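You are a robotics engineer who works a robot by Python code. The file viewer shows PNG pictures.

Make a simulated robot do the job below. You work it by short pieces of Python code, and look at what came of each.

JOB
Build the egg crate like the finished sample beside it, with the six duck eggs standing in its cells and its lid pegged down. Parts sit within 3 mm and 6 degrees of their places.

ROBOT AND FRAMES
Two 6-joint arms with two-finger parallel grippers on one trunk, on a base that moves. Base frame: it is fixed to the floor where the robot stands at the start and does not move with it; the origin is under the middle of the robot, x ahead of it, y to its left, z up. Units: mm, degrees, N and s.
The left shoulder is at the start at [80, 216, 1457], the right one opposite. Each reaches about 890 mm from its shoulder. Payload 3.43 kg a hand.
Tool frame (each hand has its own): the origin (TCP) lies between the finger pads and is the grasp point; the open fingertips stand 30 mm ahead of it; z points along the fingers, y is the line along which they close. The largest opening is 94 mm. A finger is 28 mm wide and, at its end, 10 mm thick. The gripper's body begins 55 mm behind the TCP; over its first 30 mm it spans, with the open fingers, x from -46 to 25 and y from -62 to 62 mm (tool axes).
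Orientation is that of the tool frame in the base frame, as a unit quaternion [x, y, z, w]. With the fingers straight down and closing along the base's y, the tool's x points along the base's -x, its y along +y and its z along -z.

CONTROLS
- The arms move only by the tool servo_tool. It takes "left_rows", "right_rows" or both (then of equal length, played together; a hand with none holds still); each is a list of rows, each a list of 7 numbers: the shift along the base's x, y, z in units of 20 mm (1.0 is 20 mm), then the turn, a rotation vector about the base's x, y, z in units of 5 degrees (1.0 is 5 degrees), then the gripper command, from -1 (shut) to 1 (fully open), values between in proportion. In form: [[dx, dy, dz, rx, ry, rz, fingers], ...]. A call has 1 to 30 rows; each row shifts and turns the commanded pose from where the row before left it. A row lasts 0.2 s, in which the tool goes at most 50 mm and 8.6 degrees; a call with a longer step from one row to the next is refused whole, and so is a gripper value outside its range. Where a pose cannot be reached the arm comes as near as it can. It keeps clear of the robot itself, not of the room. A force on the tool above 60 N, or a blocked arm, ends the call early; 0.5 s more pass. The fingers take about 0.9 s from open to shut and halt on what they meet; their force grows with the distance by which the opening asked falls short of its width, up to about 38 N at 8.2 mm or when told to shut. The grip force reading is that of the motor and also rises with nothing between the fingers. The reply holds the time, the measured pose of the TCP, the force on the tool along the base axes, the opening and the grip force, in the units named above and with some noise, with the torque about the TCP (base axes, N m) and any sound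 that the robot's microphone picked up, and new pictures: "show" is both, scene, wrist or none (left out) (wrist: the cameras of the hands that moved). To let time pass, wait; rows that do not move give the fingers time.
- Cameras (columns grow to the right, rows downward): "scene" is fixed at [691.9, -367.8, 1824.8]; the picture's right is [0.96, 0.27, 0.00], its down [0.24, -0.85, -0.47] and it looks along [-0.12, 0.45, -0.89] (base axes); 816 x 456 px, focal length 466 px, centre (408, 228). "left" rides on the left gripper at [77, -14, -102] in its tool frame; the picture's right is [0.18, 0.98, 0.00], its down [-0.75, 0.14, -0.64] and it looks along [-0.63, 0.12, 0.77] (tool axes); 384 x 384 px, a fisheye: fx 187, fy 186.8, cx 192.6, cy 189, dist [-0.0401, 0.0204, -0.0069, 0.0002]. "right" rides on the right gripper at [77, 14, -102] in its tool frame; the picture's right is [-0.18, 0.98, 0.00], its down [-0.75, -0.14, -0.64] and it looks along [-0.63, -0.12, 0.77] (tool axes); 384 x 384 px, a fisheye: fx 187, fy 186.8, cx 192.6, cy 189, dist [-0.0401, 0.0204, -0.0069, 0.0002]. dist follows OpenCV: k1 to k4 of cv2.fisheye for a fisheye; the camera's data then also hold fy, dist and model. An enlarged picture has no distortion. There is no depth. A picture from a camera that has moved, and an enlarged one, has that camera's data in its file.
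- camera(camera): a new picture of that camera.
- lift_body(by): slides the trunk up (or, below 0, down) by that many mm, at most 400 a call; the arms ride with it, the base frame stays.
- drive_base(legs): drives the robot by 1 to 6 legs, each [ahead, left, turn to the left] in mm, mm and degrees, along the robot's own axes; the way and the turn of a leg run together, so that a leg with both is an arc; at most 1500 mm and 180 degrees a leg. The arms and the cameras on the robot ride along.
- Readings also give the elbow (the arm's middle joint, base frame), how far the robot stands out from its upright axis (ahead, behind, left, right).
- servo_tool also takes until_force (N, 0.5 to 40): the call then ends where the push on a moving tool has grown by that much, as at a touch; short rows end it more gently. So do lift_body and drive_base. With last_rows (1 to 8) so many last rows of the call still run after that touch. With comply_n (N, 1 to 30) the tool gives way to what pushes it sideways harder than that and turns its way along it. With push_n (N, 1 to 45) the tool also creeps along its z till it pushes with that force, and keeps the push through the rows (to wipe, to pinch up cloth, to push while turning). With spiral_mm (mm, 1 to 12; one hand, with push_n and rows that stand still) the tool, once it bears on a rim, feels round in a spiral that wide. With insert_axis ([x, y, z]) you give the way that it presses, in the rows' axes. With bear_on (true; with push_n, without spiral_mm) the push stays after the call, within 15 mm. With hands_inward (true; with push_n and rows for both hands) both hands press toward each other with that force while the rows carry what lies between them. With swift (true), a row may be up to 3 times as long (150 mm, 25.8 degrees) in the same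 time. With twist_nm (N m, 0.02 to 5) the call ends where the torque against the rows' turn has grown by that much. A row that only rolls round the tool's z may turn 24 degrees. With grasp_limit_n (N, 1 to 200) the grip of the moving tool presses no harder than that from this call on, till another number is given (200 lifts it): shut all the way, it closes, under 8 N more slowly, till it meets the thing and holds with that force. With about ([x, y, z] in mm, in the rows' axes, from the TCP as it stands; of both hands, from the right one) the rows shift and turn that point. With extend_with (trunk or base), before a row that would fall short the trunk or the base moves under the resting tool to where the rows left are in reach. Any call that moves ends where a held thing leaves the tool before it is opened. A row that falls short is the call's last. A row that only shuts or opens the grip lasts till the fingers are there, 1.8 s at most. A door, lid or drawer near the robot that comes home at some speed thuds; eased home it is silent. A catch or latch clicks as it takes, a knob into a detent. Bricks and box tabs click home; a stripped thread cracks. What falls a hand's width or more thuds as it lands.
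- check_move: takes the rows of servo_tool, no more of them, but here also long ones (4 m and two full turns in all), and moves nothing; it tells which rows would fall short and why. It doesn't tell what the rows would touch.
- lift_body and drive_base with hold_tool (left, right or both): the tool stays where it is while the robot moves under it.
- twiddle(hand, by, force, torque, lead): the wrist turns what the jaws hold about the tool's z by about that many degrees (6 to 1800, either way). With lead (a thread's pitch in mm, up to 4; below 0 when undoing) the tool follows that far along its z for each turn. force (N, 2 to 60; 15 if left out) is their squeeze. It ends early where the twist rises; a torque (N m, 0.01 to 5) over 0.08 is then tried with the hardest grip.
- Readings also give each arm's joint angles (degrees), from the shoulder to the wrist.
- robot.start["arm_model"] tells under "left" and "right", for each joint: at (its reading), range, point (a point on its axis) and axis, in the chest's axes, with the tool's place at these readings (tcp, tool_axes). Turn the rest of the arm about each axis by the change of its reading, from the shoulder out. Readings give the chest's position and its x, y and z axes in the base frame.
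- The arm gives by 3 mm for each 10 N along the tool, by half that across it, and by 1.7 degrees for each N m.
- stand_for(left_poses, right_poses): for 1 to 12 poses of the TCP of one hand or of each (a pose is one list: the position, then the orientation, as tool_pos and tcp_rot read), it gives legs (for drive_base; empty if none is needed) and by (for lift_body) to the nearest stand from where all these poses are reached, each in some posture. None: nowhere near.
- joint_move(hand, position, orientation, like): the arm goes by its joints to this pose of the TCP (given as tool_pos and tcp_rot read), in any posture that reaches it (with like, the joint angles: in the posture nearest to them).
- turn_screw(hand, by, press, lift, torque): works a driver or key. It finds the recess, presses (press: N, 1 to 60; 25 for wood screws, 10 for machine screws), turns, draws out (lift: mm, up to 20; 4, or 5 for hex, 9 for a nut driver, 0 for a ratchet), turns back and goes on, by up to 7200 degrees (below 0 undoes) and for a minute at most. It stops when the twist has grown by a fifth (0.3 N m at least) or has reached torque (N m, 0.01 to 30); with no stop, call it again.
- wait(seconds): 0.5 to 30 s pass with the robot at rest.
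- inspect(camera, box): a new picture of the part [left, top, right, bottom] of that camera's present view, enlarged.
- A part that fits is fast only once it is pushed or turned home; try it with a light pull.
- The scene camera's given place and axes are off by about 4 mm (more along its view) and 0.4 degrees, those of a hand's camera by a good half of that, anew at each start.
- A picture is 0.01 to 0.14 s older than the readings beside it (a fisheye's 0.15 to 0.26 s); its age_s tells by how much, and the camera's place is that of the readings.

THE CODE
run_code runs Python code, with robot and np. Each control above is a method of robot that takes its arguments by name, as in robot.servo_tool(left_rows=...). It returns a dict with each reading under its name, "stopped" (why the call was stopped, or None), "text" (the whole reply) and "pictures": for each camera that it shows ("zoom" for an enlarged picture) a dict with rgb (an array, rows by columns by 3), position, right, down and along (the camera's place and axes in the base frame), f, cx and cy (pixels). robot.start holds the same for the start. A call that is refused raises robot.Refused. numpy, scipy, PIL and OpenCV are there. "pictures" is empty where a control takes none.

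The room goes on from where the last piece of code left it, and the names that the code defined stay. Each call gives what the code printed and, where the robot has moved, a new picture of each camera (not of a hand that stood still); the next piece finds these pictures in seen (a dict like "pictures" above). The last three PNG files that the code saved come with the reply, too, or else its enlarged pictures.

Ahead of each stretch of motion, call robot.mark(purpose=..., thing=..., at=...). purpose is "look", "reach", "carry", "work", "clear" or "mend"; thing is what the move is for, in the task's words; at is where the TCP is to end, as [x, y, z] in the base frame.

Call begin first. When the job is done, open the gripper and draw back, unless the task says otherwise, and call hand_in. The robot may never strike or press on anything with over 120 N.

Request:
begin()

```text
The code runs in /workdir/runs/start0.
t: 0.0
left_tool_pos: [489.3, 680.6, 1100.2]
left_tcp_rot: [0.0, 1.0, 0.0, 0.0]
left_contact_force: [-0.3, 0.6, 0.0]
left_ft_torque: [0.04, -0.03, -0.01]
left_opening: 94.2
left_grip_force: 0.1
left_joint angles: [48.8, 50.8, 0.0, 54.7, 0.0, -105.5, -48.8]
left_elbow: [281.6, 444.7, 1255.4]
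right_tool_pos: [451.9, -94.8, 999.8]
right_tcp_rot: [0.0, 1.0, 0.0, 0.0]
right_contact_force: [0.2, -0.2, -0.9]
right_ft_torque: [0.0, -0.01, 0.0]
right_opening: 94.3
right_grip_force: 0.0
right_joint angles: [-18.0, 8.0, 0.0, 107.3, 0.0, -115.2, 18.0]
right_elbow: [162.8, -188.3, 1103.6]
trunk travel left (down, up): [-788.0, 52.0]
robot x, y, heading: [0.3, -2.3, 0.5]
stands out: [543.0, 332.0, 744.0, 304.0]
chest position: [-0.5, 0.7, 1457.8]
chest axes: [[1.0, 0.0, -0.0002], [0.0, 1.0, -0.0001], [0.0002, 0.0001, 1.0]]
at 0 s; pictures: scene, right, left
```

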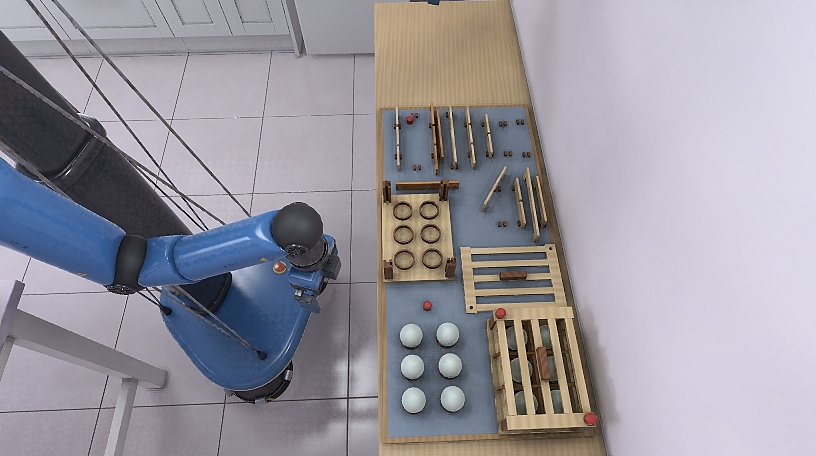

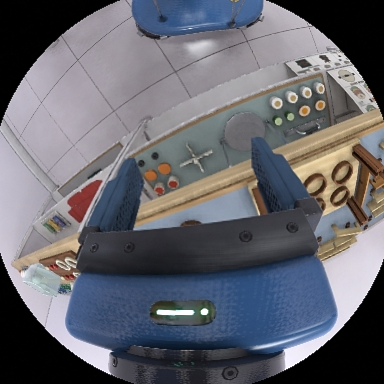

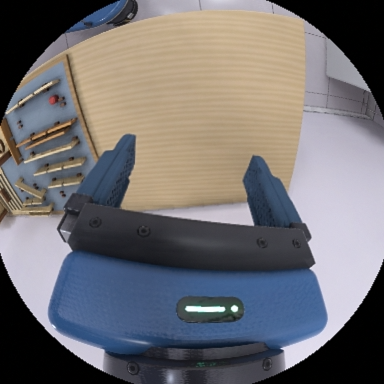

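```python
print(robot.start.keys())
for k,v in robot.start.items():
    if k not in('pictures','text'): print(k,v)
for k,v in robot.start['pictures'].items():
    print(k,{a:b for a,b in v.items() if a!='rgb'})
r=robot.inspect(camera='scene',box=[370,95,560,245])
z=r['pictures']['zoom'];print({a:b for a,b in z.items() if a!='rgb'},z['rgb'].shape)
r=robot.inspect(camera='scene',box=[370,170,480,300])
r=robot.inspect(camera='scene',box=[470,295,615,445])
```

```text
dict_keys(['stopped', 'text', 't', 'left_tool_pos', 'left_tcp_rot', 'left_contact_force', 'left_ft_torque', 'left_opening', 'left_grip_force', 'left_joint angles', 'left_elbow', 'right_tool_pos', 'right_tcp_rot', 'right_contact_force', 'right_ft_torque', 'right_opening', 'right_grip_force', 'right_joint angles', 'right_elbow', 'trunk travel left (down, up)', 'robot x, y, heading', 'stands out', 'chest position', 'chest axes', 'pictures', 'arm_model'])
stopped None
t 0.0
left_tool_pos [489.3, 680.6, 1100.2]
left_tcp_rot [0.0, 1.0, 0.0, 0.0]
left_contact_force [-0.3, 0.6, 0.0]
left_ft_torque [0.04, -0.03, -0.01]
left_opening 94.2
left_grip_force 0.1
left_joint angles [48.8, 50.8, 0.0, 54.7, 0.0, -105.5, -48.8]
left_elbow [281.6, 444.7, 1255.4]
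right_tool_pos [451.9, -94.8, 999.8]
right_tcp_rot [0.0, 1.0, 0.0, 0.0]
right_contact_force [0.2, -0.2, -0.9]
right_ft_torque [0.0, -0.01, 0.0]
right_opening 94.3
right_grip_force 0.0
right_joint angles [-18.0, 8.0, 0.0, 107.3, 0.0, -115.2, 18.0]
right_elbow [162.8, -188.3, 1103.6]
trunk travel left (down, up) [-788.0, 52.0]
robot x, y, heading [0.3, -2.3, 0.5]
stands out [543.0, 332.0, 744.0, 304.0]
chest position [-0.5, 0.7, 1457.8]
chest axes [[1.0, 0.0, -0.0002], [0.0, 1.0, -0.0001], [0.0002, 0.0001, 1.0]]
arm_model {'left': {'at': [48.78, 50.75, 0.0, 54.7, 0.0, -105.45, -48.78], 'range': [[-107.0, 107.0], [-66.0, 124.0], [0.0, 0.0], [2.0, 147.0], [-164.0, 164.0], [-115.0, 115.0], [-172.0, 172.0]], 'point': [[79.7, 215.4, 102.1], [79.7, 215.4, 0.3], [135.2, 278.8, -68.5], [280.1, 444.2, -200.3], [351.1, 525.3, -208.9], [488.3, 681.8, -151.3], [488.3, 681.9, -221.3]], 'axis': [[-0.0002, -0.0001, 1.0], [0.7522, -0.6589, 0.0001], [0.0, 0.0, 0.0], [0.7522, -0.6589, 0.0001], [-0.635, -0.725, -0.2667], [0.7522, -0.6589, 0.0], [-0.0002, -0.0002, 1.0]], 'slides': [False, False, False, False, False, False, False], 'tcp': [488.3, 681.9, -356.3], 'tool_axes': [[-1.0, 0.0, -0.0002], [0.0, 1.0, 0.0002], [0.0002, 0.0002, -1.0]]}, 'right': {'at': [-18.03, 7.95, 0.0, 107.27, 0.0, -115.16, 18.03], 'range': [[-107.0, 107.0], [-66.0, 124.0], [0.0, 0.0], [2.0, 147.0], [-164.0, 164.0], [-115.0, 115.0], [-172.0, 172.0]], 'point': [[79.7, -215.8, 102.1], [79.7, -215.8, 0.2], [94.0, -211.2, -107.5], [162.3, -188.9, -353.6], [264.7, -155.6, -343.8], [450.4, -95.1, -251.7], [450.5, -95.1, -321.7]], 'axis': [[0.0002, 0.0001, -1.0], [0.3095, -0.9509, -0.0001], [0.0, 0.0, 0.0], [0.3095, -0.9509, -0.0001], [0.8601, 0.2799, 0.4264], [0.3095, -0.9509, 0.0], [0.0013, 0.0004, -1.0]], 'slides': [False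, False, False, False, False, False, False], 'tcp': [450.7, -95.1, -456.7], 'tool_axes': [[-1.0, 0.0001, -0.0013], [0.0001, 1.0, 0.0004], [0.0013, 0.0004, -1.0]]}}
scene {'position': array([ 691.9, -367.8, 1824.8]), 'right': array([0.9638, 0.2667, 0.    ]), 'down': array([ 0.2361, -0.8531, -0.4653]), 'along': array([-0.1241,  0.4485, -0.8851]), 'f': 466.5, 'cx': 408.0, 'cy': 228.0, 'age_s': 0.091}
right {'position': array([ 373.9,  -79.9, 1100.4]), 'right': array([ 1.837e-01,  9.830e-01, -1.000e-04]), 'down': array([ 0.7539, -0.1408,  0.6417]), 'along': array([ 0.6308, -0.118 , -0.767 ]), 'f': 187.0, 'cx': 192.6, 'cy': 189.0, 'fy': 186.8, 'dist': array([-0.0401,  0.0204, -0.0069,  0.0002]), 'model': 'fisheye', 'age_s': 0.177}
left {'position': array([ 410.5,  665.8, 1202.1]), 'right': array([-0.1848,  0.9828,  0.0017]), 'down': array([0.7533, 0.1406, 0.6424]), 'along': array([ 0.6312,  0.12  , -0.7663]), 'f': 187.0, 'cx': 192.6, 'cy': 189.0, 'fy': 186.8, 'dist': array([-0.0401,  0.0204, -0.0069,  0.0002]), 'model': 'fisheye', 'age_s': 0.174}
{'position': array([ 691.9, -367.8, 1824.8]), 'right': array([0.9638, 0.2667, 0.    ]), 'down': array([ 0.2361, -0.8531, -0.4653]), 'along': array([-0.1241,  0.4485, -0.8851]), 'f': 1418.2, 'cx': 234.7, 'cy': 404.3, 'age_s': 0.091} (456, 816, 3)
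at 0 s; pictures: 002_zoom.png, 003_zoom.png, 004_zoom.png
```

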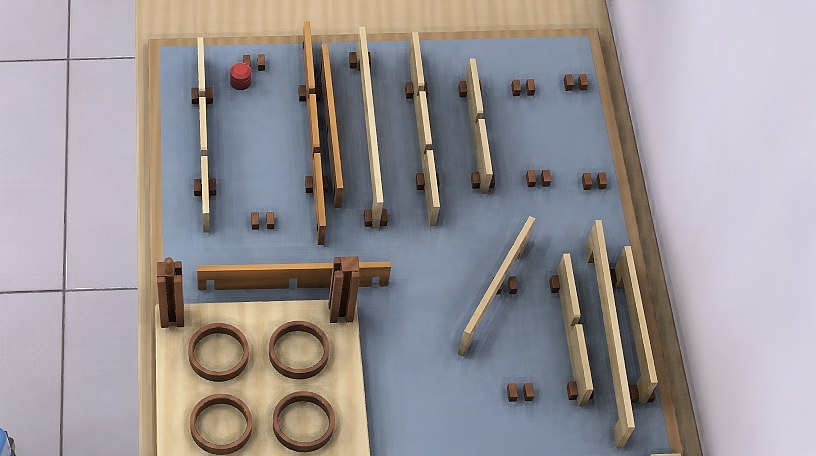

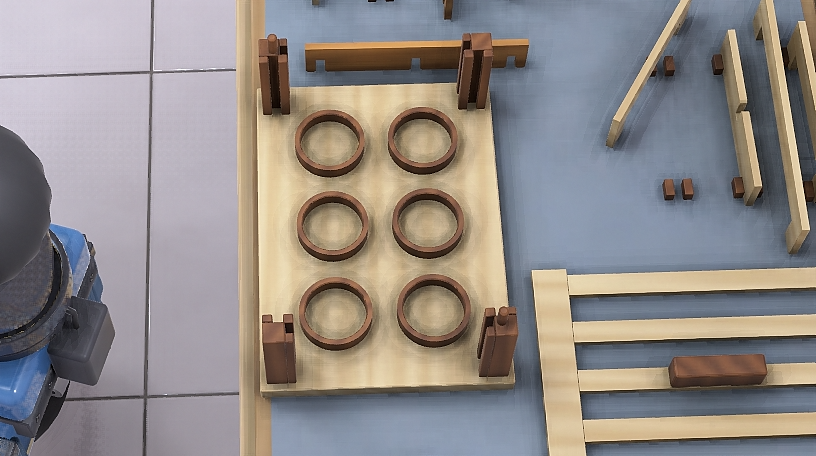

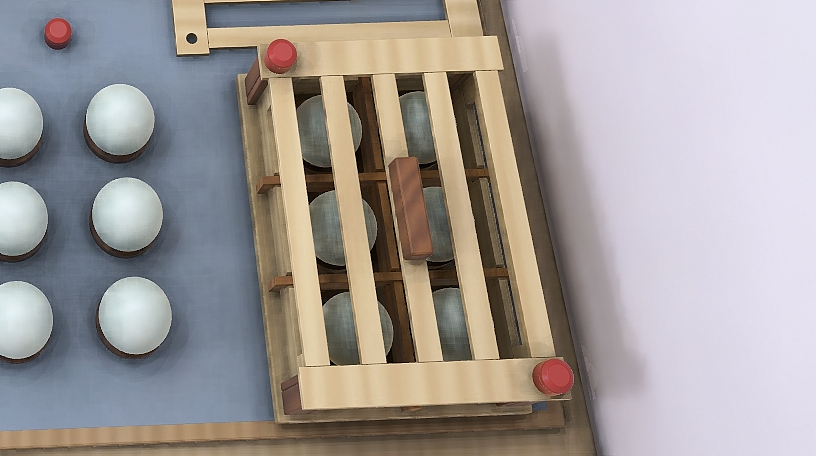

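```python
import cv2
from PIL import Image
def zoom(cam,box):
    r=robot.inspect(camera=cam,box=[float(b) for b in box]) ; return r['pictures']['zoom']
# mosaic at 6x
S=6
X0,Y0=368,92
nx,ny=2,5
W,H=136,76
M=np.zeros((ny*H*S,nx*W*S,3),np.uint8)
for j in range(ny):
  for i in range(nx):
    y=Y0+j*H
    z=zoom('scene',[X0+i*W,min(y,456-H),X0+(i+1)*W,min(y,456-H)+H])
    print(z['f'],z['cx'],z['cy'],z['rgb'].shape)
    yy=(min(y,456-H)-Y0)*S
    M[yy:yy+H*S,i*W*S:(i+1)*W*S]=z['rgb']
M=M[:(456-Y0)*S]
Image.fromarray(M).save('mosaic0.png');print(M.shape)
M0=M.copy()
```

```text
2799.0 240.0 816.0 (456, 816, 3)
2799.0 -576.0 816.0 (456, 816, 3)
2799.0 240.0 360.0 (456, 816, 3)
2799.0 -576.0 360.0 (456, 816, 3)
2799.0 240.0 -96.0 (456, 816, 3)
2799.0 -576.0 -96.0 (456, 816, 3)
2799.0 240.0 -552.0 (456, 816, 3)
2799.0 -576.0 -552.0 (456, 816, 3)
2799.0 240.0 -912.0 (456, 816, 3)
2799.0 -576.0 -912.0 (456, 816, 3)
(2184, 1632, 3)
at 0 s; pictures: none, as the robot has not moved
```

```python
Image.fromarray(M0[0:750,0:1100]).save('a.png')
Image.fromarray(M0[450:1400,0:1300]).save('b.png')
Image.fromarray(M0[1200:2184,0:1500]).save('c.png')
```

```text
at 0 s; pictures: a.png, b.png, c.png
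```

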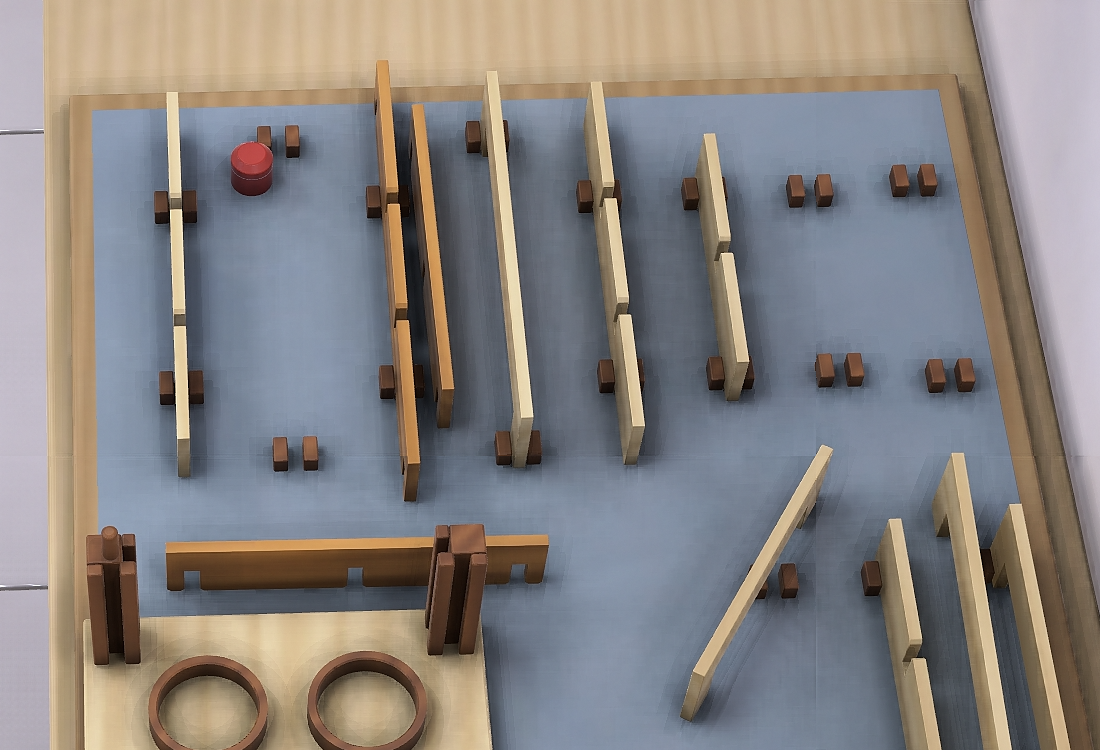

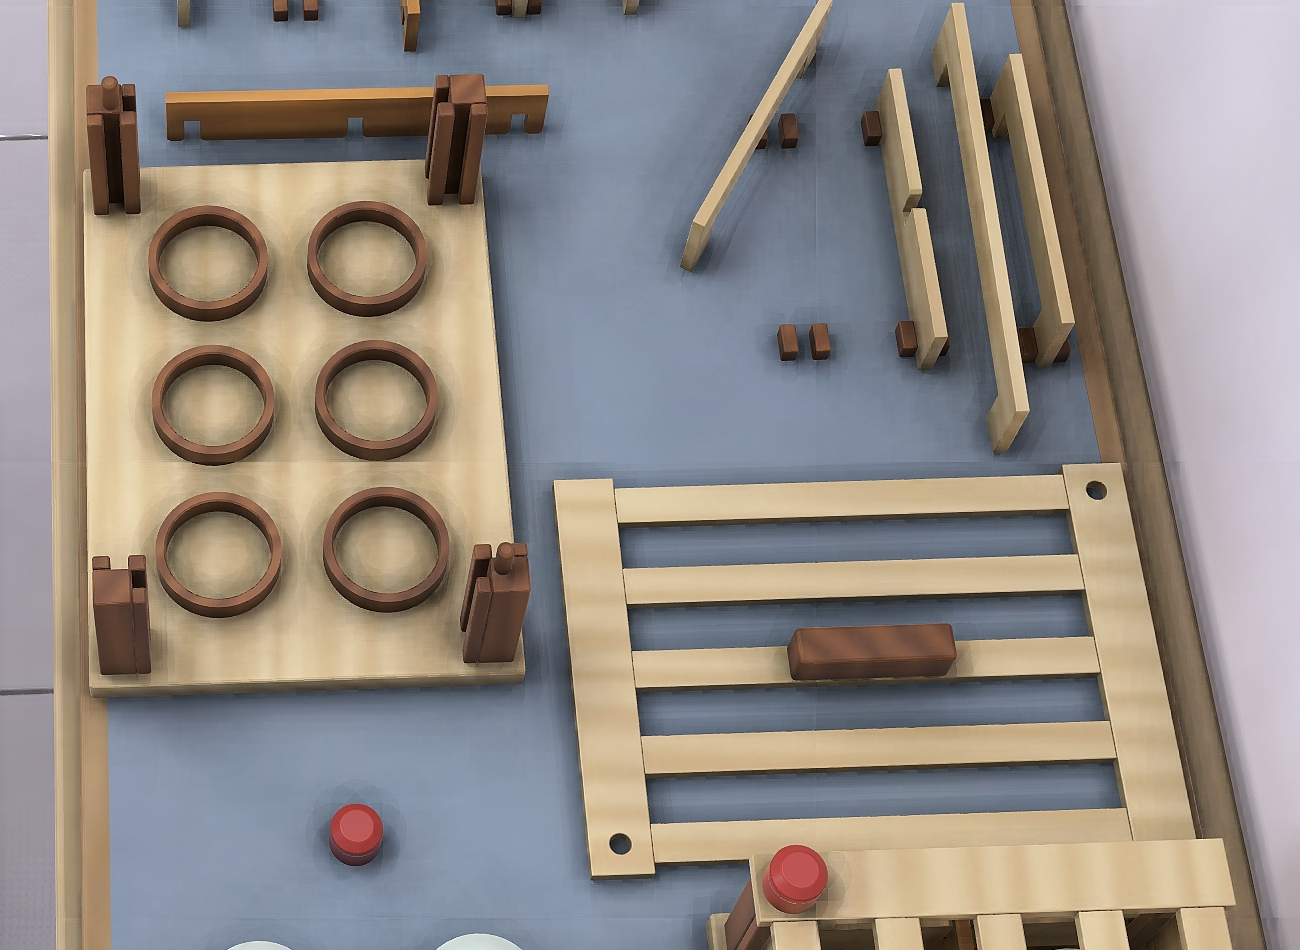

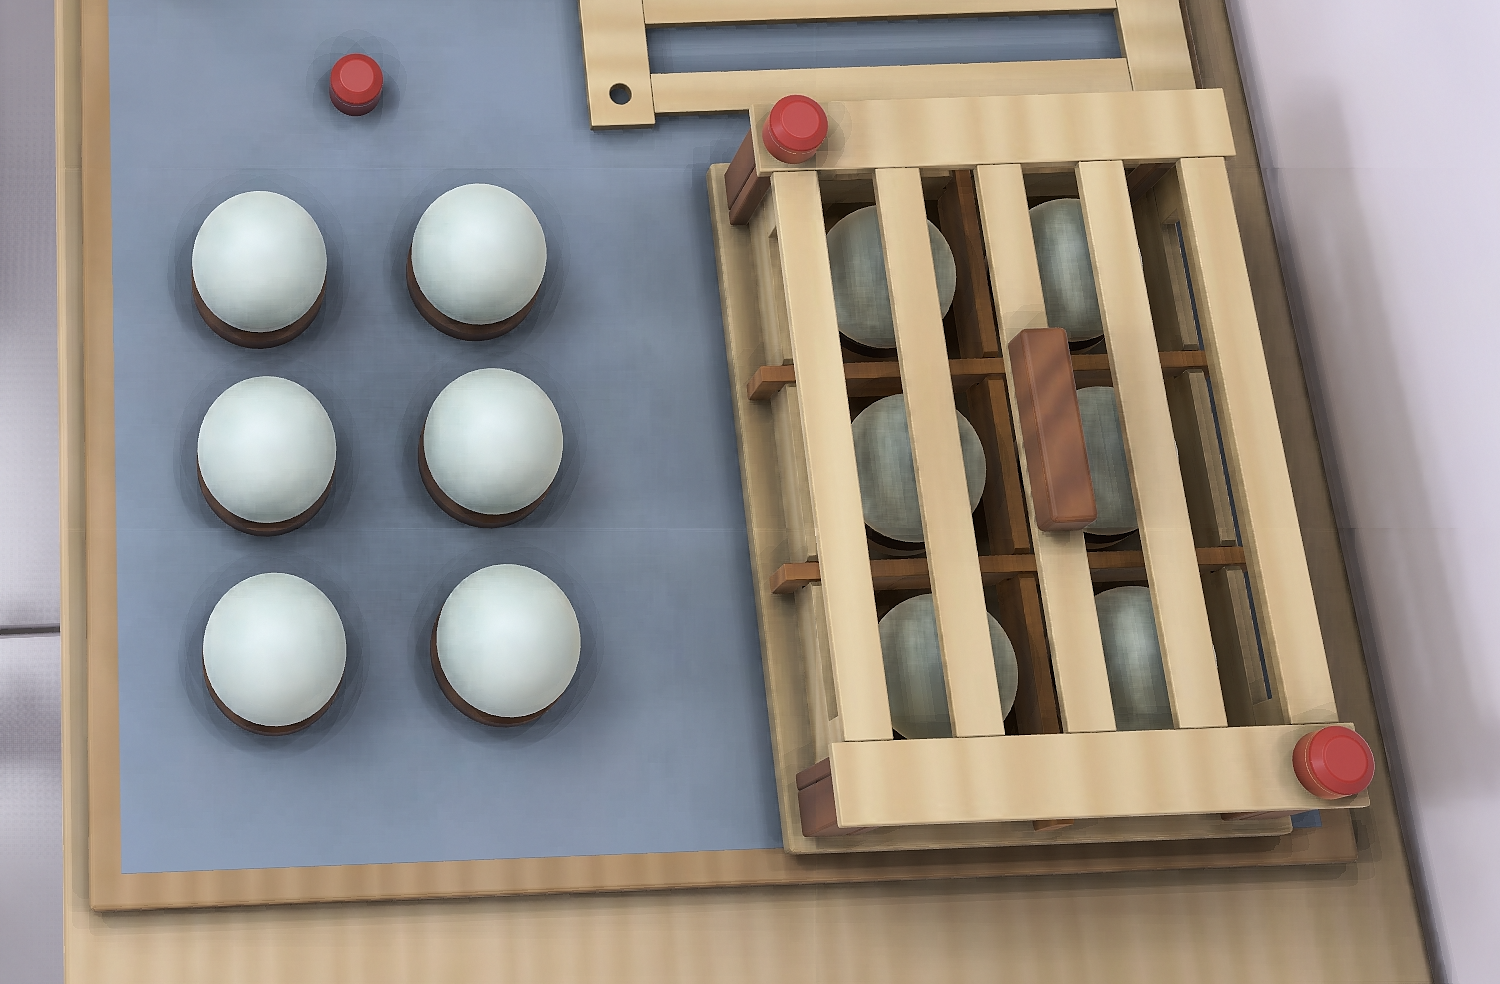

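```python
zr=zoom('right',[284,120,384,230]);print({a:b for a,b in zr.items() if a!='rgb'},zr['rgb'].shape)
zr2=zoom('right',[290,190,384,290])
zl=zoom('left',[0,60,110,220]);print({a:b for a,b in zl.items() if a!='rgb'},zl['rgb'].shape)
```

```text
{'position': array([ 373.9,  -79.9, 1100.4]), 'right': array([ 1.837e-01,  9.830e-01, -1.000e-04]), 'down': array([ 0.7539, -0.1408,  0.6417]), 'along': array([ 0.6308, -0.118 , -0.767 ]), 'f': 151.4, 'cx': 59.1, 'cy': 324.5, 'age_s': 0.177} (384, 384, 3)
{'position': array([ 410.5,  665.8, 1202.1]), 'right': array([-0.1848,  0.9828,  0.0017]), 'down': array([0.7533, 0.1406, 0.6424]), 'along': array([ 0.6312,  0.12  , -0.7663]), 'f': 157.4, 'cx': 337.5, 'cy': 337.5, 'age_s': 0.174} (384, 384, 3)
at 0 s; pictures: 015_zoom.png, 016_zoom.png, 017_zoom.png
```

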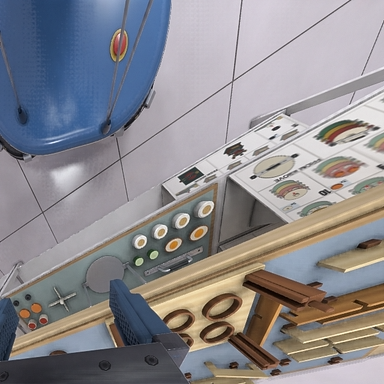

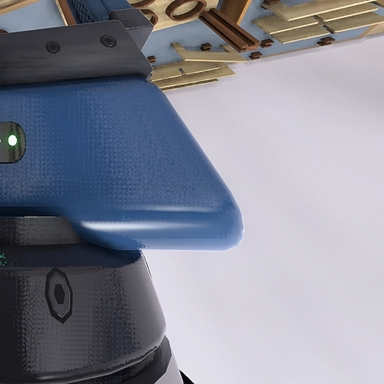

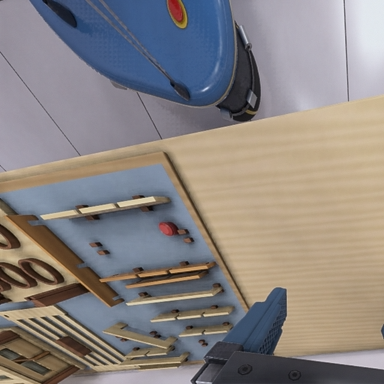

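```python
from scipy.spatial.transform import Rotation as Rot
def camR(p): return np.array([p['right'],p['down'],p['along']],float)
def orth(R):
    u,s,vt=np.linalg.svd(R);return u@vt
def proj(p,P):
    P=np.atleast_2d(np.asarray(P,float));q=(P-p['position'])@orth(camR(p)).T
    if p.get('model')=='fisheye':
        r=np.hypot(q[:,0],q[:,1]);th=np.arctan2(r,q[:,2]);k=p['dist']
        td=th*(1+k[0]*th**2+k[1]*th**4+k[2]*th**6+k[3]*th**8);s=td/np.maximum(r,1e-9)
        return np.c_[p['f']*q[:,0]*s+p['cx'],p['fy']*q[:,1]*s+p['cy']]
    return np.c_[p['f']*q[:,0]/q[:,2]+p['cx'],p['f']*q[:,1]/q[:,2]+p['cy']]
def ray(p,uv):
    uv=np.atleast_2d(np.asarray(uv,float))
    if p.get('model')=='fisheye':
        x=(uv[:,0]-p['cx'])/p['f'];y=(uv[:,1]-p['cy'])/p['fy'];td=np.hypot(x,y);th=td.copy();k=p['dist']
        for _ in range(12): th=td/(1+k[0]*th**2+k[1]*th**4+k[2]*th**6+k[3]*th**8)
        s=np.sin(th)/np.maximum(td,1e-9);q=np.c_[x*s,y*s,np.cos(th)]
    else:
        q=np.c_[(uv[:,0]-p['cx'])/p['f'],(uv[:,1]-p['cy'])/p['f'],np.ones(len(uv))];q/=np.linalg.norm(q,axis=1)[:,None]
    return q@orth(camR(p))
def onz(p,uv,z):
    d=ray(p,uv);t=(z-p['position'][2])/d[:,2];return p['position']+d*t[:,None]
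def tri(obs):
    A=np.zeros((3,3));b=np.zeros(3)
    for p,uv in obs:
        d=ray(p,uv)[0];Mx=np.eye(3)-np.outer(d,d);A+=Mx;b+=Mx@p['position']
    X=np.linalg.solve(A,b)
    return X,[float(np.linalg.norm(np.cross(X-p['position'],ray(p,uv)[0]))) for p,uv in obs]
np.set_printoptions(precision=2,suppress=True,linewidth=160)
SC={k:v for k,v in robot.start['pictures']['scene'].items() if k!='rgb'}
MC=dict(SC);MC.update(f=2799.,cx=240.,cy=816.)
for b in ([20,80,70,130],[10,110,60,160],[0,150,64,214]):
    z=zoom('left',b);print({a:b for a,b in z.items() if a!='rgb'},z['rgb'].shape)
```

```text
{'position': array([ 410.5,  665.8, 1202.1]), 'right': array([-0.18,  0.98,  0.  ]), 'down': array([0.75, 0.14, 0.64]), 'along': array([ 0.63,  0.12, -0.77]), 'f': 219.7, 'cx': 471.0, 'cy': 471.0, 'age_s': 0.174} (384, 384, 3)
{'position': array([ 410.5,  665.8, 1202.1]), 'right': array([-0.18,  0.98,  0.  ]), 'down': array([0.75, 0.14, 0.64]), 'along': array([ 0.63,  0.12, -0.77]), 'f': 425.4, 'cx': 761.8, 'cy': 398.2, 'age_s': 0.174} (384, 384, 3)
{'position': array([ 410.5,  665.8, 1202.1]), 'right': array([-0.18,  0.98,  0.  ]), 'down': array([0.75, 0.14, 0.64]), 'along': array([ 0.63,  0.12, -0.77]), 'f': 381.2, 'cx': 704.2, 'cy': 218.4, 'age_s': 0.174} (384, 384, 3)
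at 0 s; pictures: 018_zoom.png, 019_zoom.png, 020_zoom.png
```

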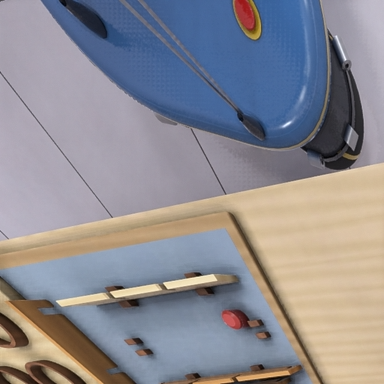

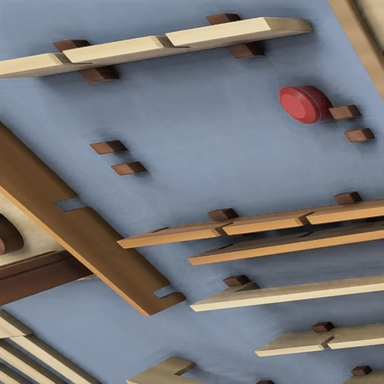

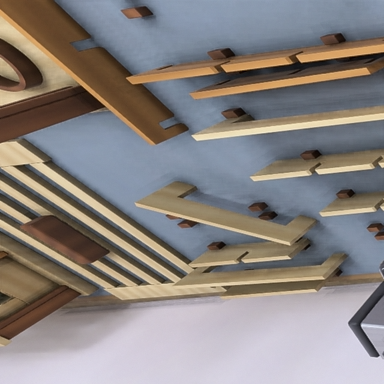

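```python
import time
def meta(p): return {k:v for k,v in p.items() if k!='rgb'}
def vview(cam,target,fov,size=(900,900),up=(0,0,1),tile=32,name=None,full=None):
    if full is None: full=robot.camera(camera=cam)['pictures'][cam]
    C=np.array(full['position'],float);a=np.asarray(target,float)-C;a/=np.linalg.norm(a)
    r=np.cross(a,up);r/=np.linalg.norm(r);d=np.cross(a,r)
    w,h=size;f=w/2/np.tan(np.radians(fov/2))
    V=dict(position=C,right=r,down=d,along=a,f=f,cx=w/2,cy=h/2)
    uu,vv=np.meshgrid(np.arange(w)+.5,np.arange(h)+.5)
    D=ray(V,np.c_[uu.ravel(),vv.ravel()])
    P=C+D*1000
    fp=proj(full,P)
    Hh,Ww=full['rgb'].shape[:2]
    out=cv2.remap(full['rgb'],(fp[:,0]-.5).reshape(h,w).astype(np.float32),(fp[:,1]-.5).reshape(h,w).astype(np.float32),cv2.INTER_LINEAR).reshape(-1,3)
    ok=(fp[:,0]>=0)&(fp[:,0]<Ww)&(fp[:,1]>=0)&(fp[:,1]<Hh)
    x0,y0=np.floor(fp[ok].min(0))
    ti=((fp[:,0]-x0)//tile).astype(int);tj=((fp[:,1]-y0)//tile).astype(int)
    n=0
    for key in np.unique((ti*1000+tj)[ok]):
        i,j=divmod(key,1000);m=ok&(ti==i)&(tj==j)
        bx=[max(0,x0+i*tile-2),max(0,y0+j*tile-2),min(Ww,x0+(i+1)*tile+2),min(Hh,y0+(j+1)*tile+2)]
        try: z=zoom(cam,bx)
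        except robot.Refused as e: continue
        n+=1
        zz=dict(z);
        for k in('position','right','down','along'): zz[k]=full[k]
        q=proj(zz,P[m]);zh,zw=z['rgb'].shape[:2]
        good=(q[:,0]>=.5)&(q[:,0]<zw-.5)&(q[:,1]>=.5)&(q[:,1]<zh-.5)
        from scipy.ndimage import map_coordinates
        idx=np.where(m)[0][good]
        for c in range(3): out[idx,c]=map_coordinates(z['rgb'][:,:,c],[q[good,1]-.5,q[good,0]-.5],order=1)
    V['rgb']=out.reshape(h,w,3)
    if name: Image.fromarray(V['rgb']).save(name)
    return V
t0=time.time()
pL=robot.start['pictures']['left'];pR=robot.start['pictures']['right']
dl=ray(pL,[35,140])[0]
VL0=vview('left',pL['position']+dl*500,55,(1100,900),name='a.png',tile=24)
dr=ray(pR,[352,195])[0]
VR0=vview('right',pR['position']+dr*500,50,(1100,900),name='b.png',tile=24)
print(time.time()-t0)
```

```text
62.41376757621765
at 0 s; pictures: a.png, b.png
```

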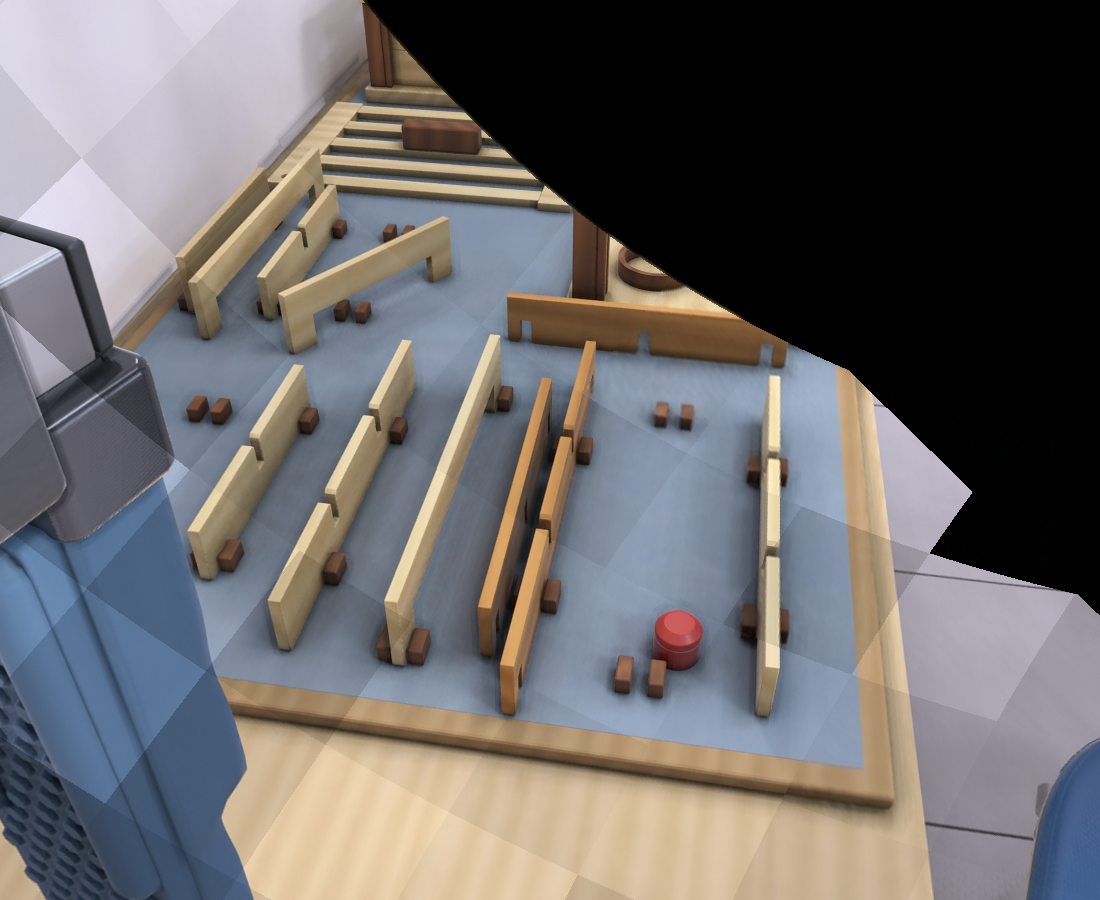

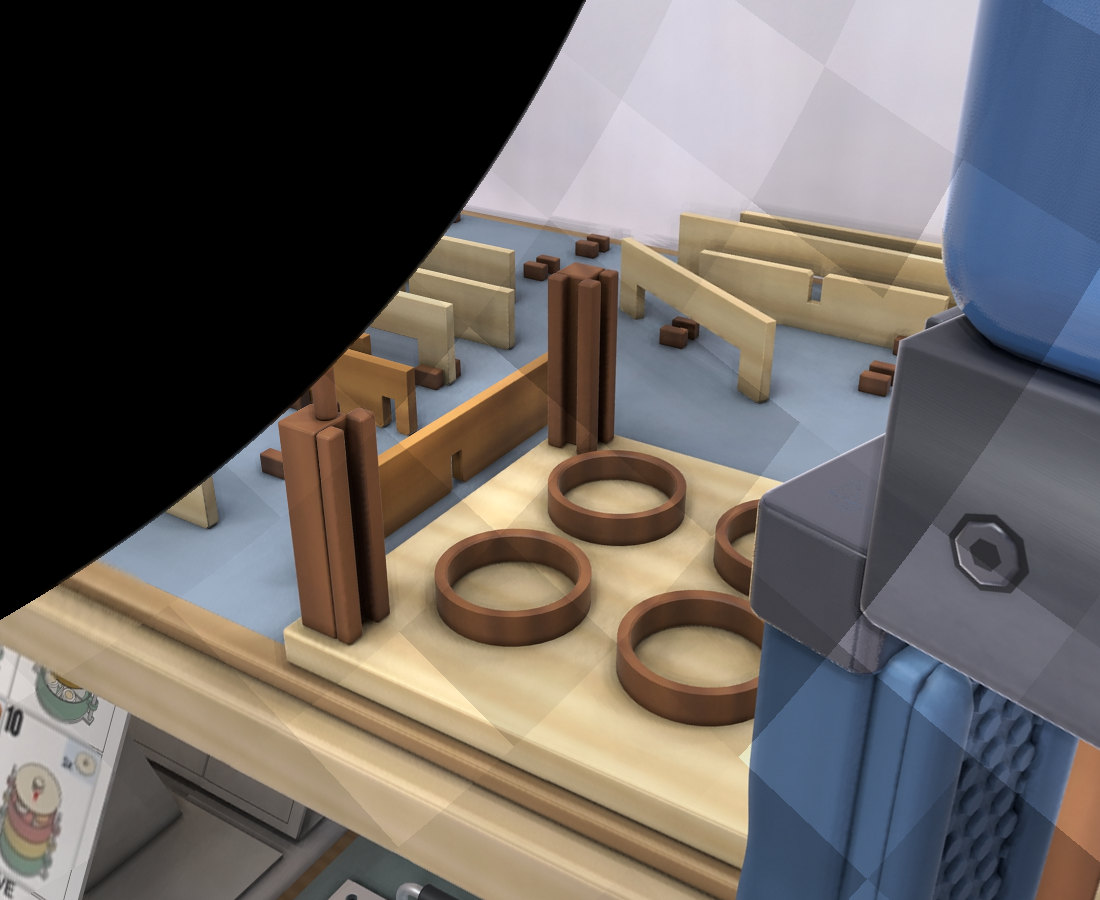

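```python
F={'matcorner':[(MC,(92,110)),(VL0,(863,768))],
'cap1':[(MC,(251,154)),(VL0,(679,625))],
's1far':[(MC,(172,93)),(VL0,(767,680))],
's1near':[(MC,(183,439)),(VL0,(774,377))],
's4far':[(MC,(491,71)),(VL0,(395,603))],
's4near':[(MC,(526,418)),(VL0,(495,336)),(VR0,(449,303))],
's8far':[(MC,(827,448)),(VL0,(283,293)),(VR0,(627,239))],
's8near':[(MC,(700,672)),(VL0,(445,218)),(VR0,(770,321))],
's8nearbot':[(MC,(687,719)),(VR0,(764,401))],
'ring00':[(MC,(208,708)),(VR0,(513,566))],
'ring10':[(MC,(367,703)),(VR0,(616,484))],
's10far':[(MC,(957,453)),(VL0,(195,279)),(VR0,(684,214))],
's2near':[(MC,(413,463)),(VL0,(590,342)),(VR0,(412,369))],
'basecorner':[(MC,(84,620)),(VR0,(285,627))],
}
for k,o in F.items():
    X,e=tri(o);print(k,X,np.round(e,1))
```

```text
matcorner [409.04 424.09 889.03] [3. 3.]
cap1 [485.58 405.9  905.  ] [2.8 2.8]
s1far [446.73 422.34 912.98] [3.4 3.4]
s1near [500.33 249.38 915.81] [2.5 2.5]
s4far [574.73 459.87 925.21] [1.9 1.9]
s4near [629.94 288.93 925.2 ] [3.2 2.1 2.2]
s8far [745.36 305.31 925.32] [2.2 1.9 1.3]
s8near [716.87 193.33 925.02] [2.  1.6 0.8]
s8nearbot [715.16 190.63 892.43] [0.1 0.1]
ring00 [540.86 132.85 917.96] [0.4 0.4]
ring10 [597.44 152.31 914.58] [0. 0.]
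s10far [794.37 315.79 925.74] [2.  2.  1.6]
s2near [591.85 261.26 917.05] [3.5 2.1 2.5]
basecorner [483.85 160.99 909.55] [0.9 0.9]
at 0 s; pictures: none, as the robot has not moved
```

```python
z=zoom('scene',[250,195,370,320]);Image.fromarray(z['rgb']).save('a.png')
print(proj(SC,[[451.9,-94.8,999.8],[451.9,-94.8,969.8]]))
z=zoom('scene',[480,0,616,76]);Image.fromarray(z['rgb']).save('b.png')
for nm,uv,zz in [('tableback',(970,0),880),('tableback',(1100,520),880),('tableback',(1436,2184),880),('tablefront',(45,0),880),('tablefront',(66,2184),880),('matFL',(92,110),891),('matFR',(939,89),891),('matNL',(122,2073),891),('s11far',(1016,505),925),('s11near',(1066,773),925),('s10far',(957,453),925),('s10near',(1021,863),925)]:
    P=onz(MC,uv,zz)[0];a=np.radians(17.2)
    print(nm,P,[P[0]*np.cos(a)+P[1]*np.sin(a),-P[0]*np.sin(a)+P[1]*np.cos(a)])
```

```text
[[324.21 277.88]
 [326.66 283.58]]
tableback [765.57 598.75 880.  ] [np.float64(908.3882176493788), np.float64(345.59226000671504)]
tableback [858.11 333.67 880.  ] [np.float64(918.4071835189694), np.float64(64.99716599747404)]
tableback [1034.22 -244.24  880.  ] [np.float64(915.7439934631805), np.float64(-539.1429561074048)]
tablefront [364.06 487.64 880.  ] [np.float64(491.9775994030888), np.float64(358.17681335642436)]
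tablefront [ 633.62 -355.1   880.  ] [np.float64(500.2783620580335), np.float64(-526.5828486783719)]
matFL [406.56 422.21 891.  ] [np.float64(513.2317287260885), np.float64(283.10812096190926)]
matFR [759.43 532.26 891.  ] [np.float64(882.8608227234674), np.float64(283.88222836336547)]
matNL [ 641.79 -321.61  891.  ] [np.float64(517.9903223992741), np.float64(-497.0061607827595)]
s11far [818.08 298.55 925.  ] [np.float64(869.7772574035031), np.float64(43.28911938346059)]
s11near [852.49 185.91 925.  ] [np.float64(869.3361122266933), np.float64(-74.48979287034734)]
s10far [792.45 316.69 925.  ] [np.float64(850.6623207612528), np.float64(68.1962382215319)]
s10near [841.83 144.67 925.  ] [np.float64(846.9624222292128), np.float64(-110.73406623143978)]
at 0 s; pictures: a.png, b.png
```

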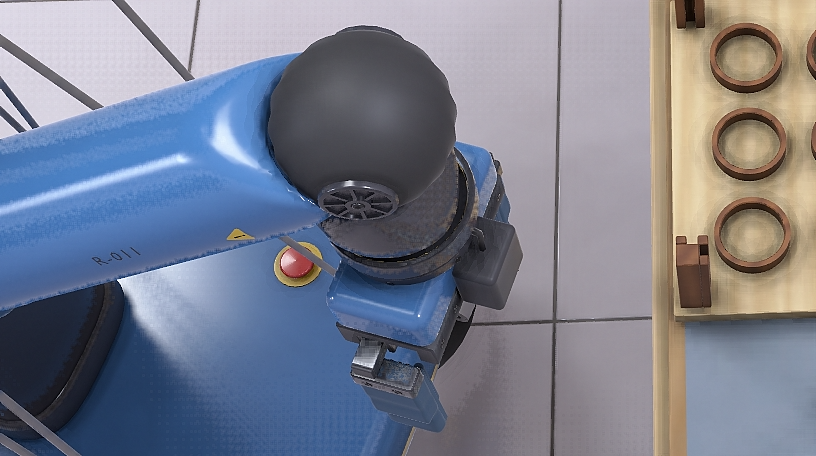

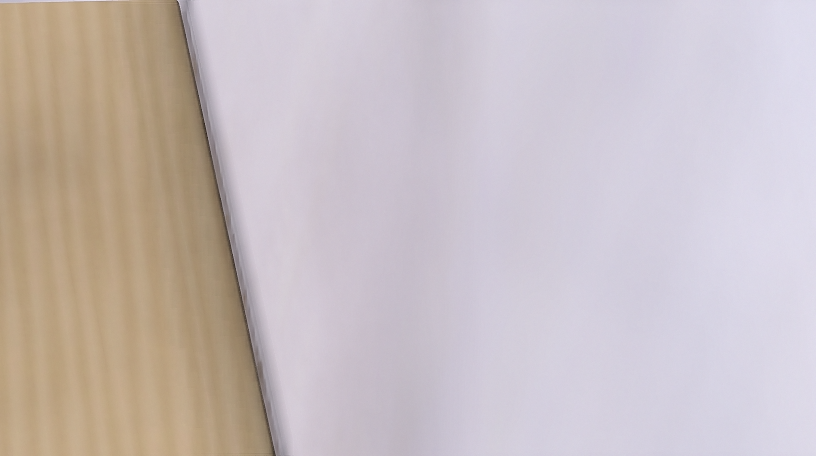

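```python
d=ray(pL,[322,105])[0]
VW=vview('left',pL['position']+d*500,40,(800,700),name='a.png',tile=48)
for nm,p in(('b',pL),('c',pR)):
    Image.fromarray(p['rgb']).resize((1152,1152),Image.BICUBIC).save(nm+'.png')
```

```text
at 0 s; pictures: a.png, b.png, c.png
```

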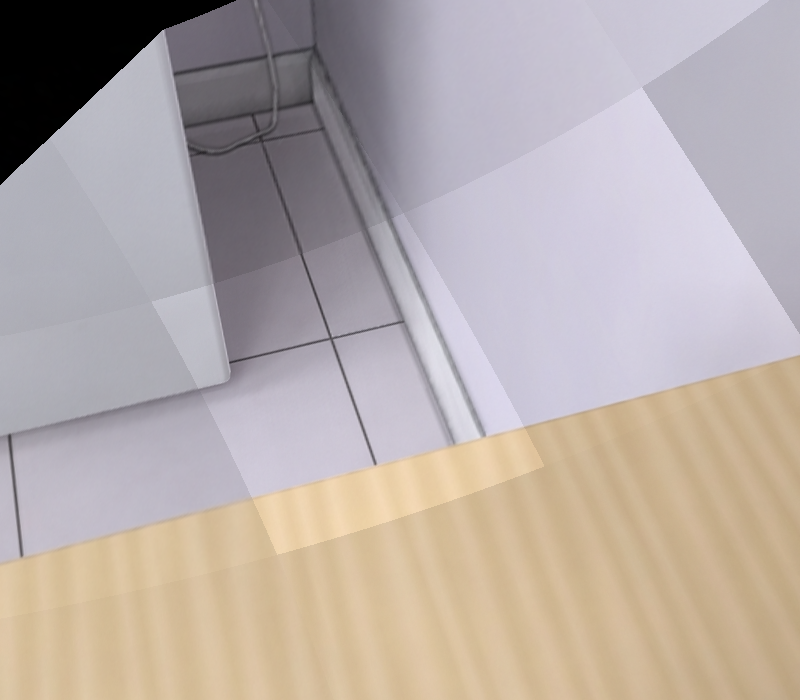

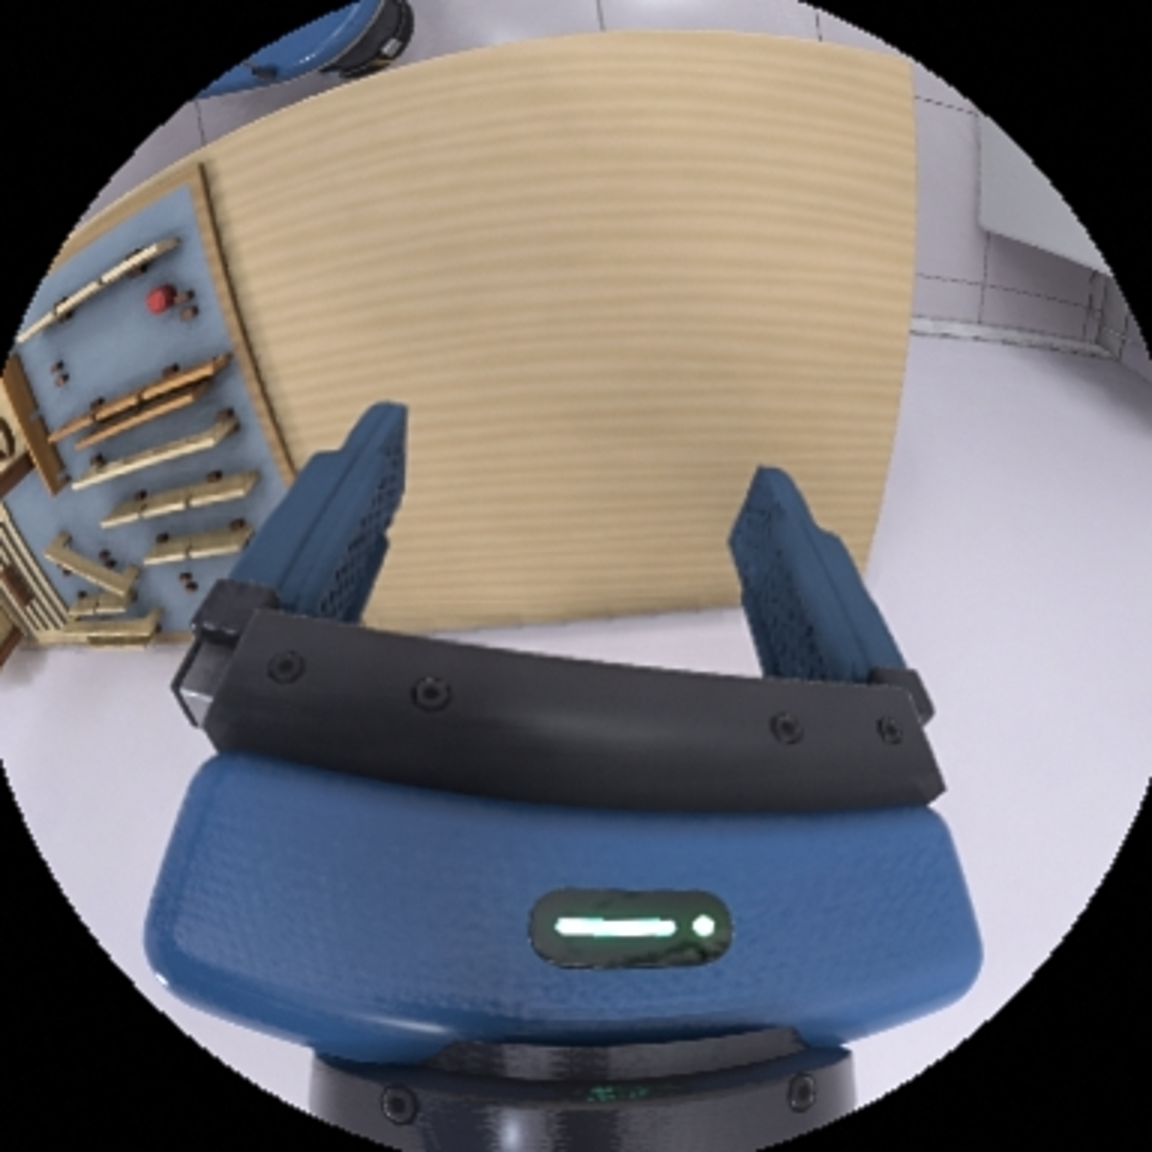

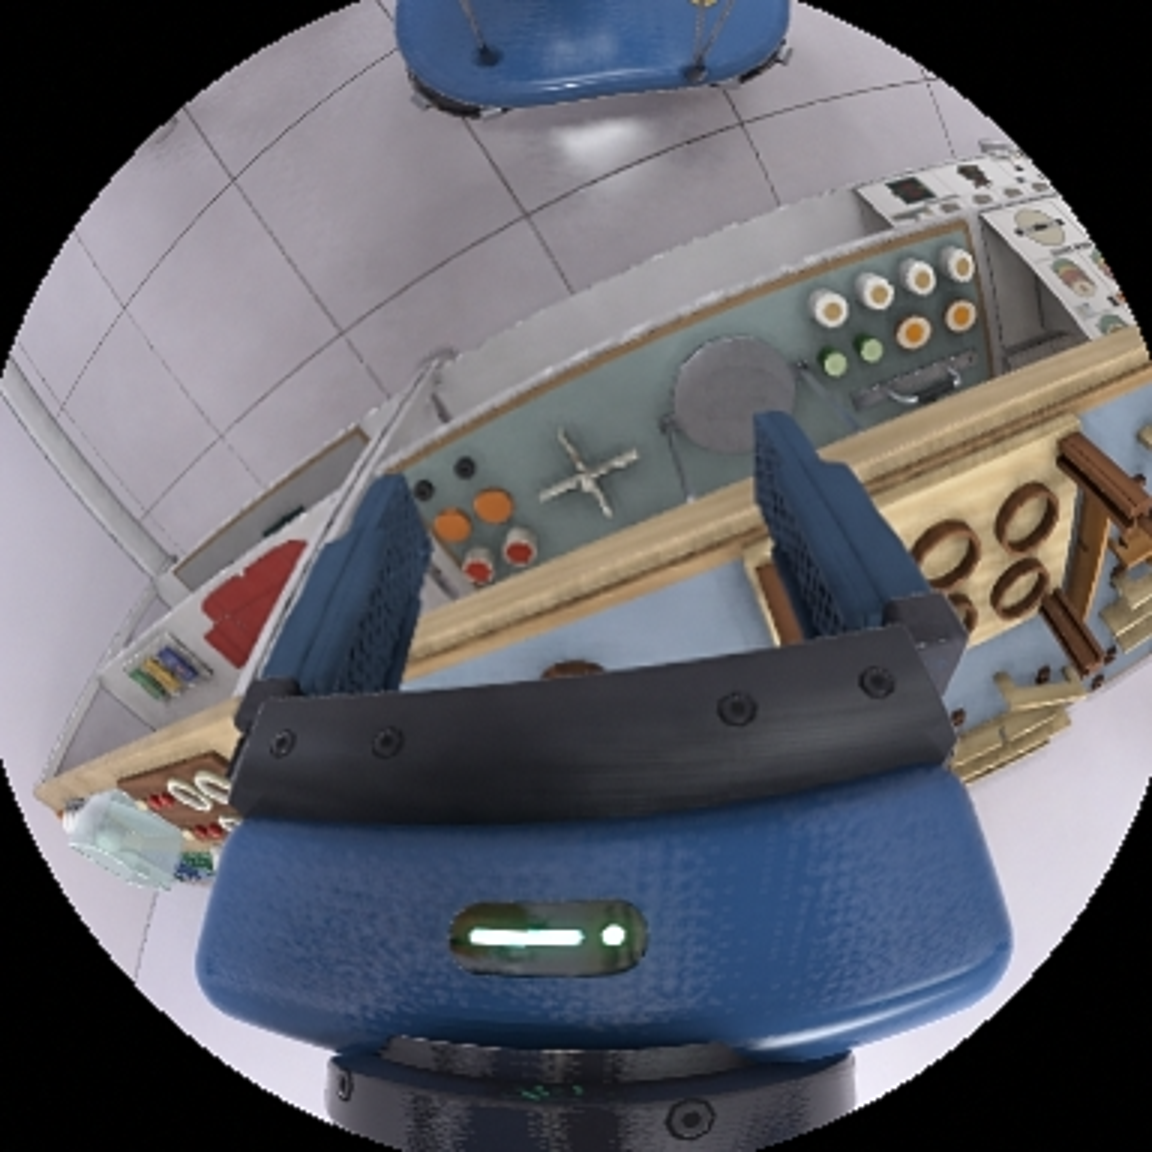

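```python
A0=np.radians(17.2)
def T(P,a=None):
    a=A0 if a is None else a
    P=np.asarray(P,float);return np.stack([P[...,0]*np.cos(a)+P[...,1]*np.sin(a),-P[...,0]*np.sin(a)+P[...,1]*np.cos(a),P[...,2]],-1)
def B(Q,a=None):
    a=A0 if a is None else a
    return T(Q,-a)
for uv in[(455,444),(404,321),(314,103),(376,465),(331,337),(260,139)]:
    print(uv,T(onz(VW,uv,0)[0]))
for zz in (60,80,100): print(zz,T(onz(VW,[(485,437),(316,50)],zz)))
def toolcam(p,pos,quat):
    R=Rot.from_quat(quat).as_matrix();q=dict(meta(p))
    q['position']=R.T@(p['position']-np.array(pos))
    for k in('right','down','along'): q[k]=R.T@p[k]
    return q
tL=toolcam(pL,robot.start['left_tool_pos'],robot.start['left_tcp_rot']);tR=toolcam(pR,robot.start['right_tool_pos'],robot.start['right_tcp_rot'])
print(tL,tR)
for nm,a,b in[('screw1',(286,665),(282,743)),('screw2',(430,692),(387,742)),('screw3',(786,727),(737,708)),('screw4',(889,729),(877,681)),('railTL',(254,610),(262,702)),('railTR',(906,688),(906,626)),('railBR',(945,790),(955,752)),('tipL',(405,404),(404,477)),('tipR',(759,467),(754,413)),('led',(703,925),(613,935)),('bodyL',(145,950),(196,970)),('bodyR',(983,960),(1013,940)),('stepL',(316,453),(328,543)),('stepR',(836,536),(844,464))]:
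    print(nm,tri([(tL,np.array(a)/3),(tR,np.array(b)/3)]))
print(T(robot.start['right_tool_pos']),T(robot.start['left_tool_pos']))
```

```text
(455, 444) [ 902.74 1290.28    0.  ]
(404, 321) [ 901.93 1516.96    0.  ]
(314, 103) [ 900.67 2045.33    0.  ]
(376, 465) [ 793.27 1288.99    0.  ]
(331, 337) [ 792.83 1518.5     0.  ]
(260, 139) [ 789.73 1977.89    0.  ]
60 [[ 926.88 1250.62   60.  ]
 [ 924.56 2110.99   60.  ]]
80 [[ 920.96 1237.73   80.  ]
 [ 918.68 2083.03   80.  ]]
100 [[ 915.05 1224.84  100.  ]
 [ 912.8  2055.08  100.  ]]
{'position': array([  78.8,  -14.8, -101.9]), 'right': array([ 0.18,  0.98, -0.  ]), 'down': array([-0.75,  0.14, -0.64]), 'along': array([-0.63,  0.12,  0.77]), 'f': 187.0, 'cx': 192.6, 'cy': 189.0, 'fy': 186.8, 'dist': array([-0.04,  0.02, -0.01,  0.  ]), 'model': 'fisheye', 'age_s': 0.174} {'position': array([  78. ,   14.9, -100.6]), 'right': array([-0.18,  0.98,  0.  ]), 'down': array([-0.75, -0.14, -0.64]), 'along': array([-0.63, -0.12,  0.77]), 'f': 187.0, 'cx': 192.6, 'cy': 189.0, 'fy': 186.8, 'dist': array([-0.04,  0.02, -0.01,  0.  ]), 'model': 'fisheye', 'age_s': 0.177}
screw1 (array([ 18.93, -43.37, -59.91]), [0.9564113099811137, 0.9564113099811139])
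screw2 (array([ 20.42, -22.71, -60.98]), [0.8489718932618783, 0.8489718932618688])
screw3 (array([ 24.88,  23.27, -64.1 ]), [0.6305362795056871, 0.6305362795056674])
screw4 (array([ 26.4 ,  40.18, -65.19]), [0.5480392635591744, 0.5480392635591648])
railTL (array([ 17.92, -52.79, -50.48]), [1.0275395581127067, 1.0275395581127071])
railTR (array([ 26.19,  47.54, -57.39]), [0.8145195659966653, 0.8145195659966618])
railBR (array([ 28.19,  45.  , -77.31]), [0.8274733415119016, 0.8274733415118793])
tipL (array([  9.87, -50.79,  38.6 ]), [2.304573257808402, 2.304573257808386])
tipR (array([13.68, 49.91, 31.69]), [0.761430889372547, 0.7614308893725416])
led (array([ 24.61,   8.22, -89.37]), [0.04524623873865802, 0.04524623873867517])
bodyL (array([  13.67,  -52.62, -100.85]), [0.8296431578679034, 0.8296431578679344])
bodyR (array([  25.64,   45.89, -100.52]), [0.9813632570956538, 0.9813632570956622])
stepL (array([  7.7 , -67.51,  12.12]), [1.2683373939672993, 1.2683373939673068])
stepR (array([14.58, 62.78,  0.69]), [1.1112069388286874, 1.1112069388286943])
[ 403.66 -224.19  999.8 ] [ 668.68  505.47 1100.2 ]
at 0 s; pictures: none, as the robot has not moved
```

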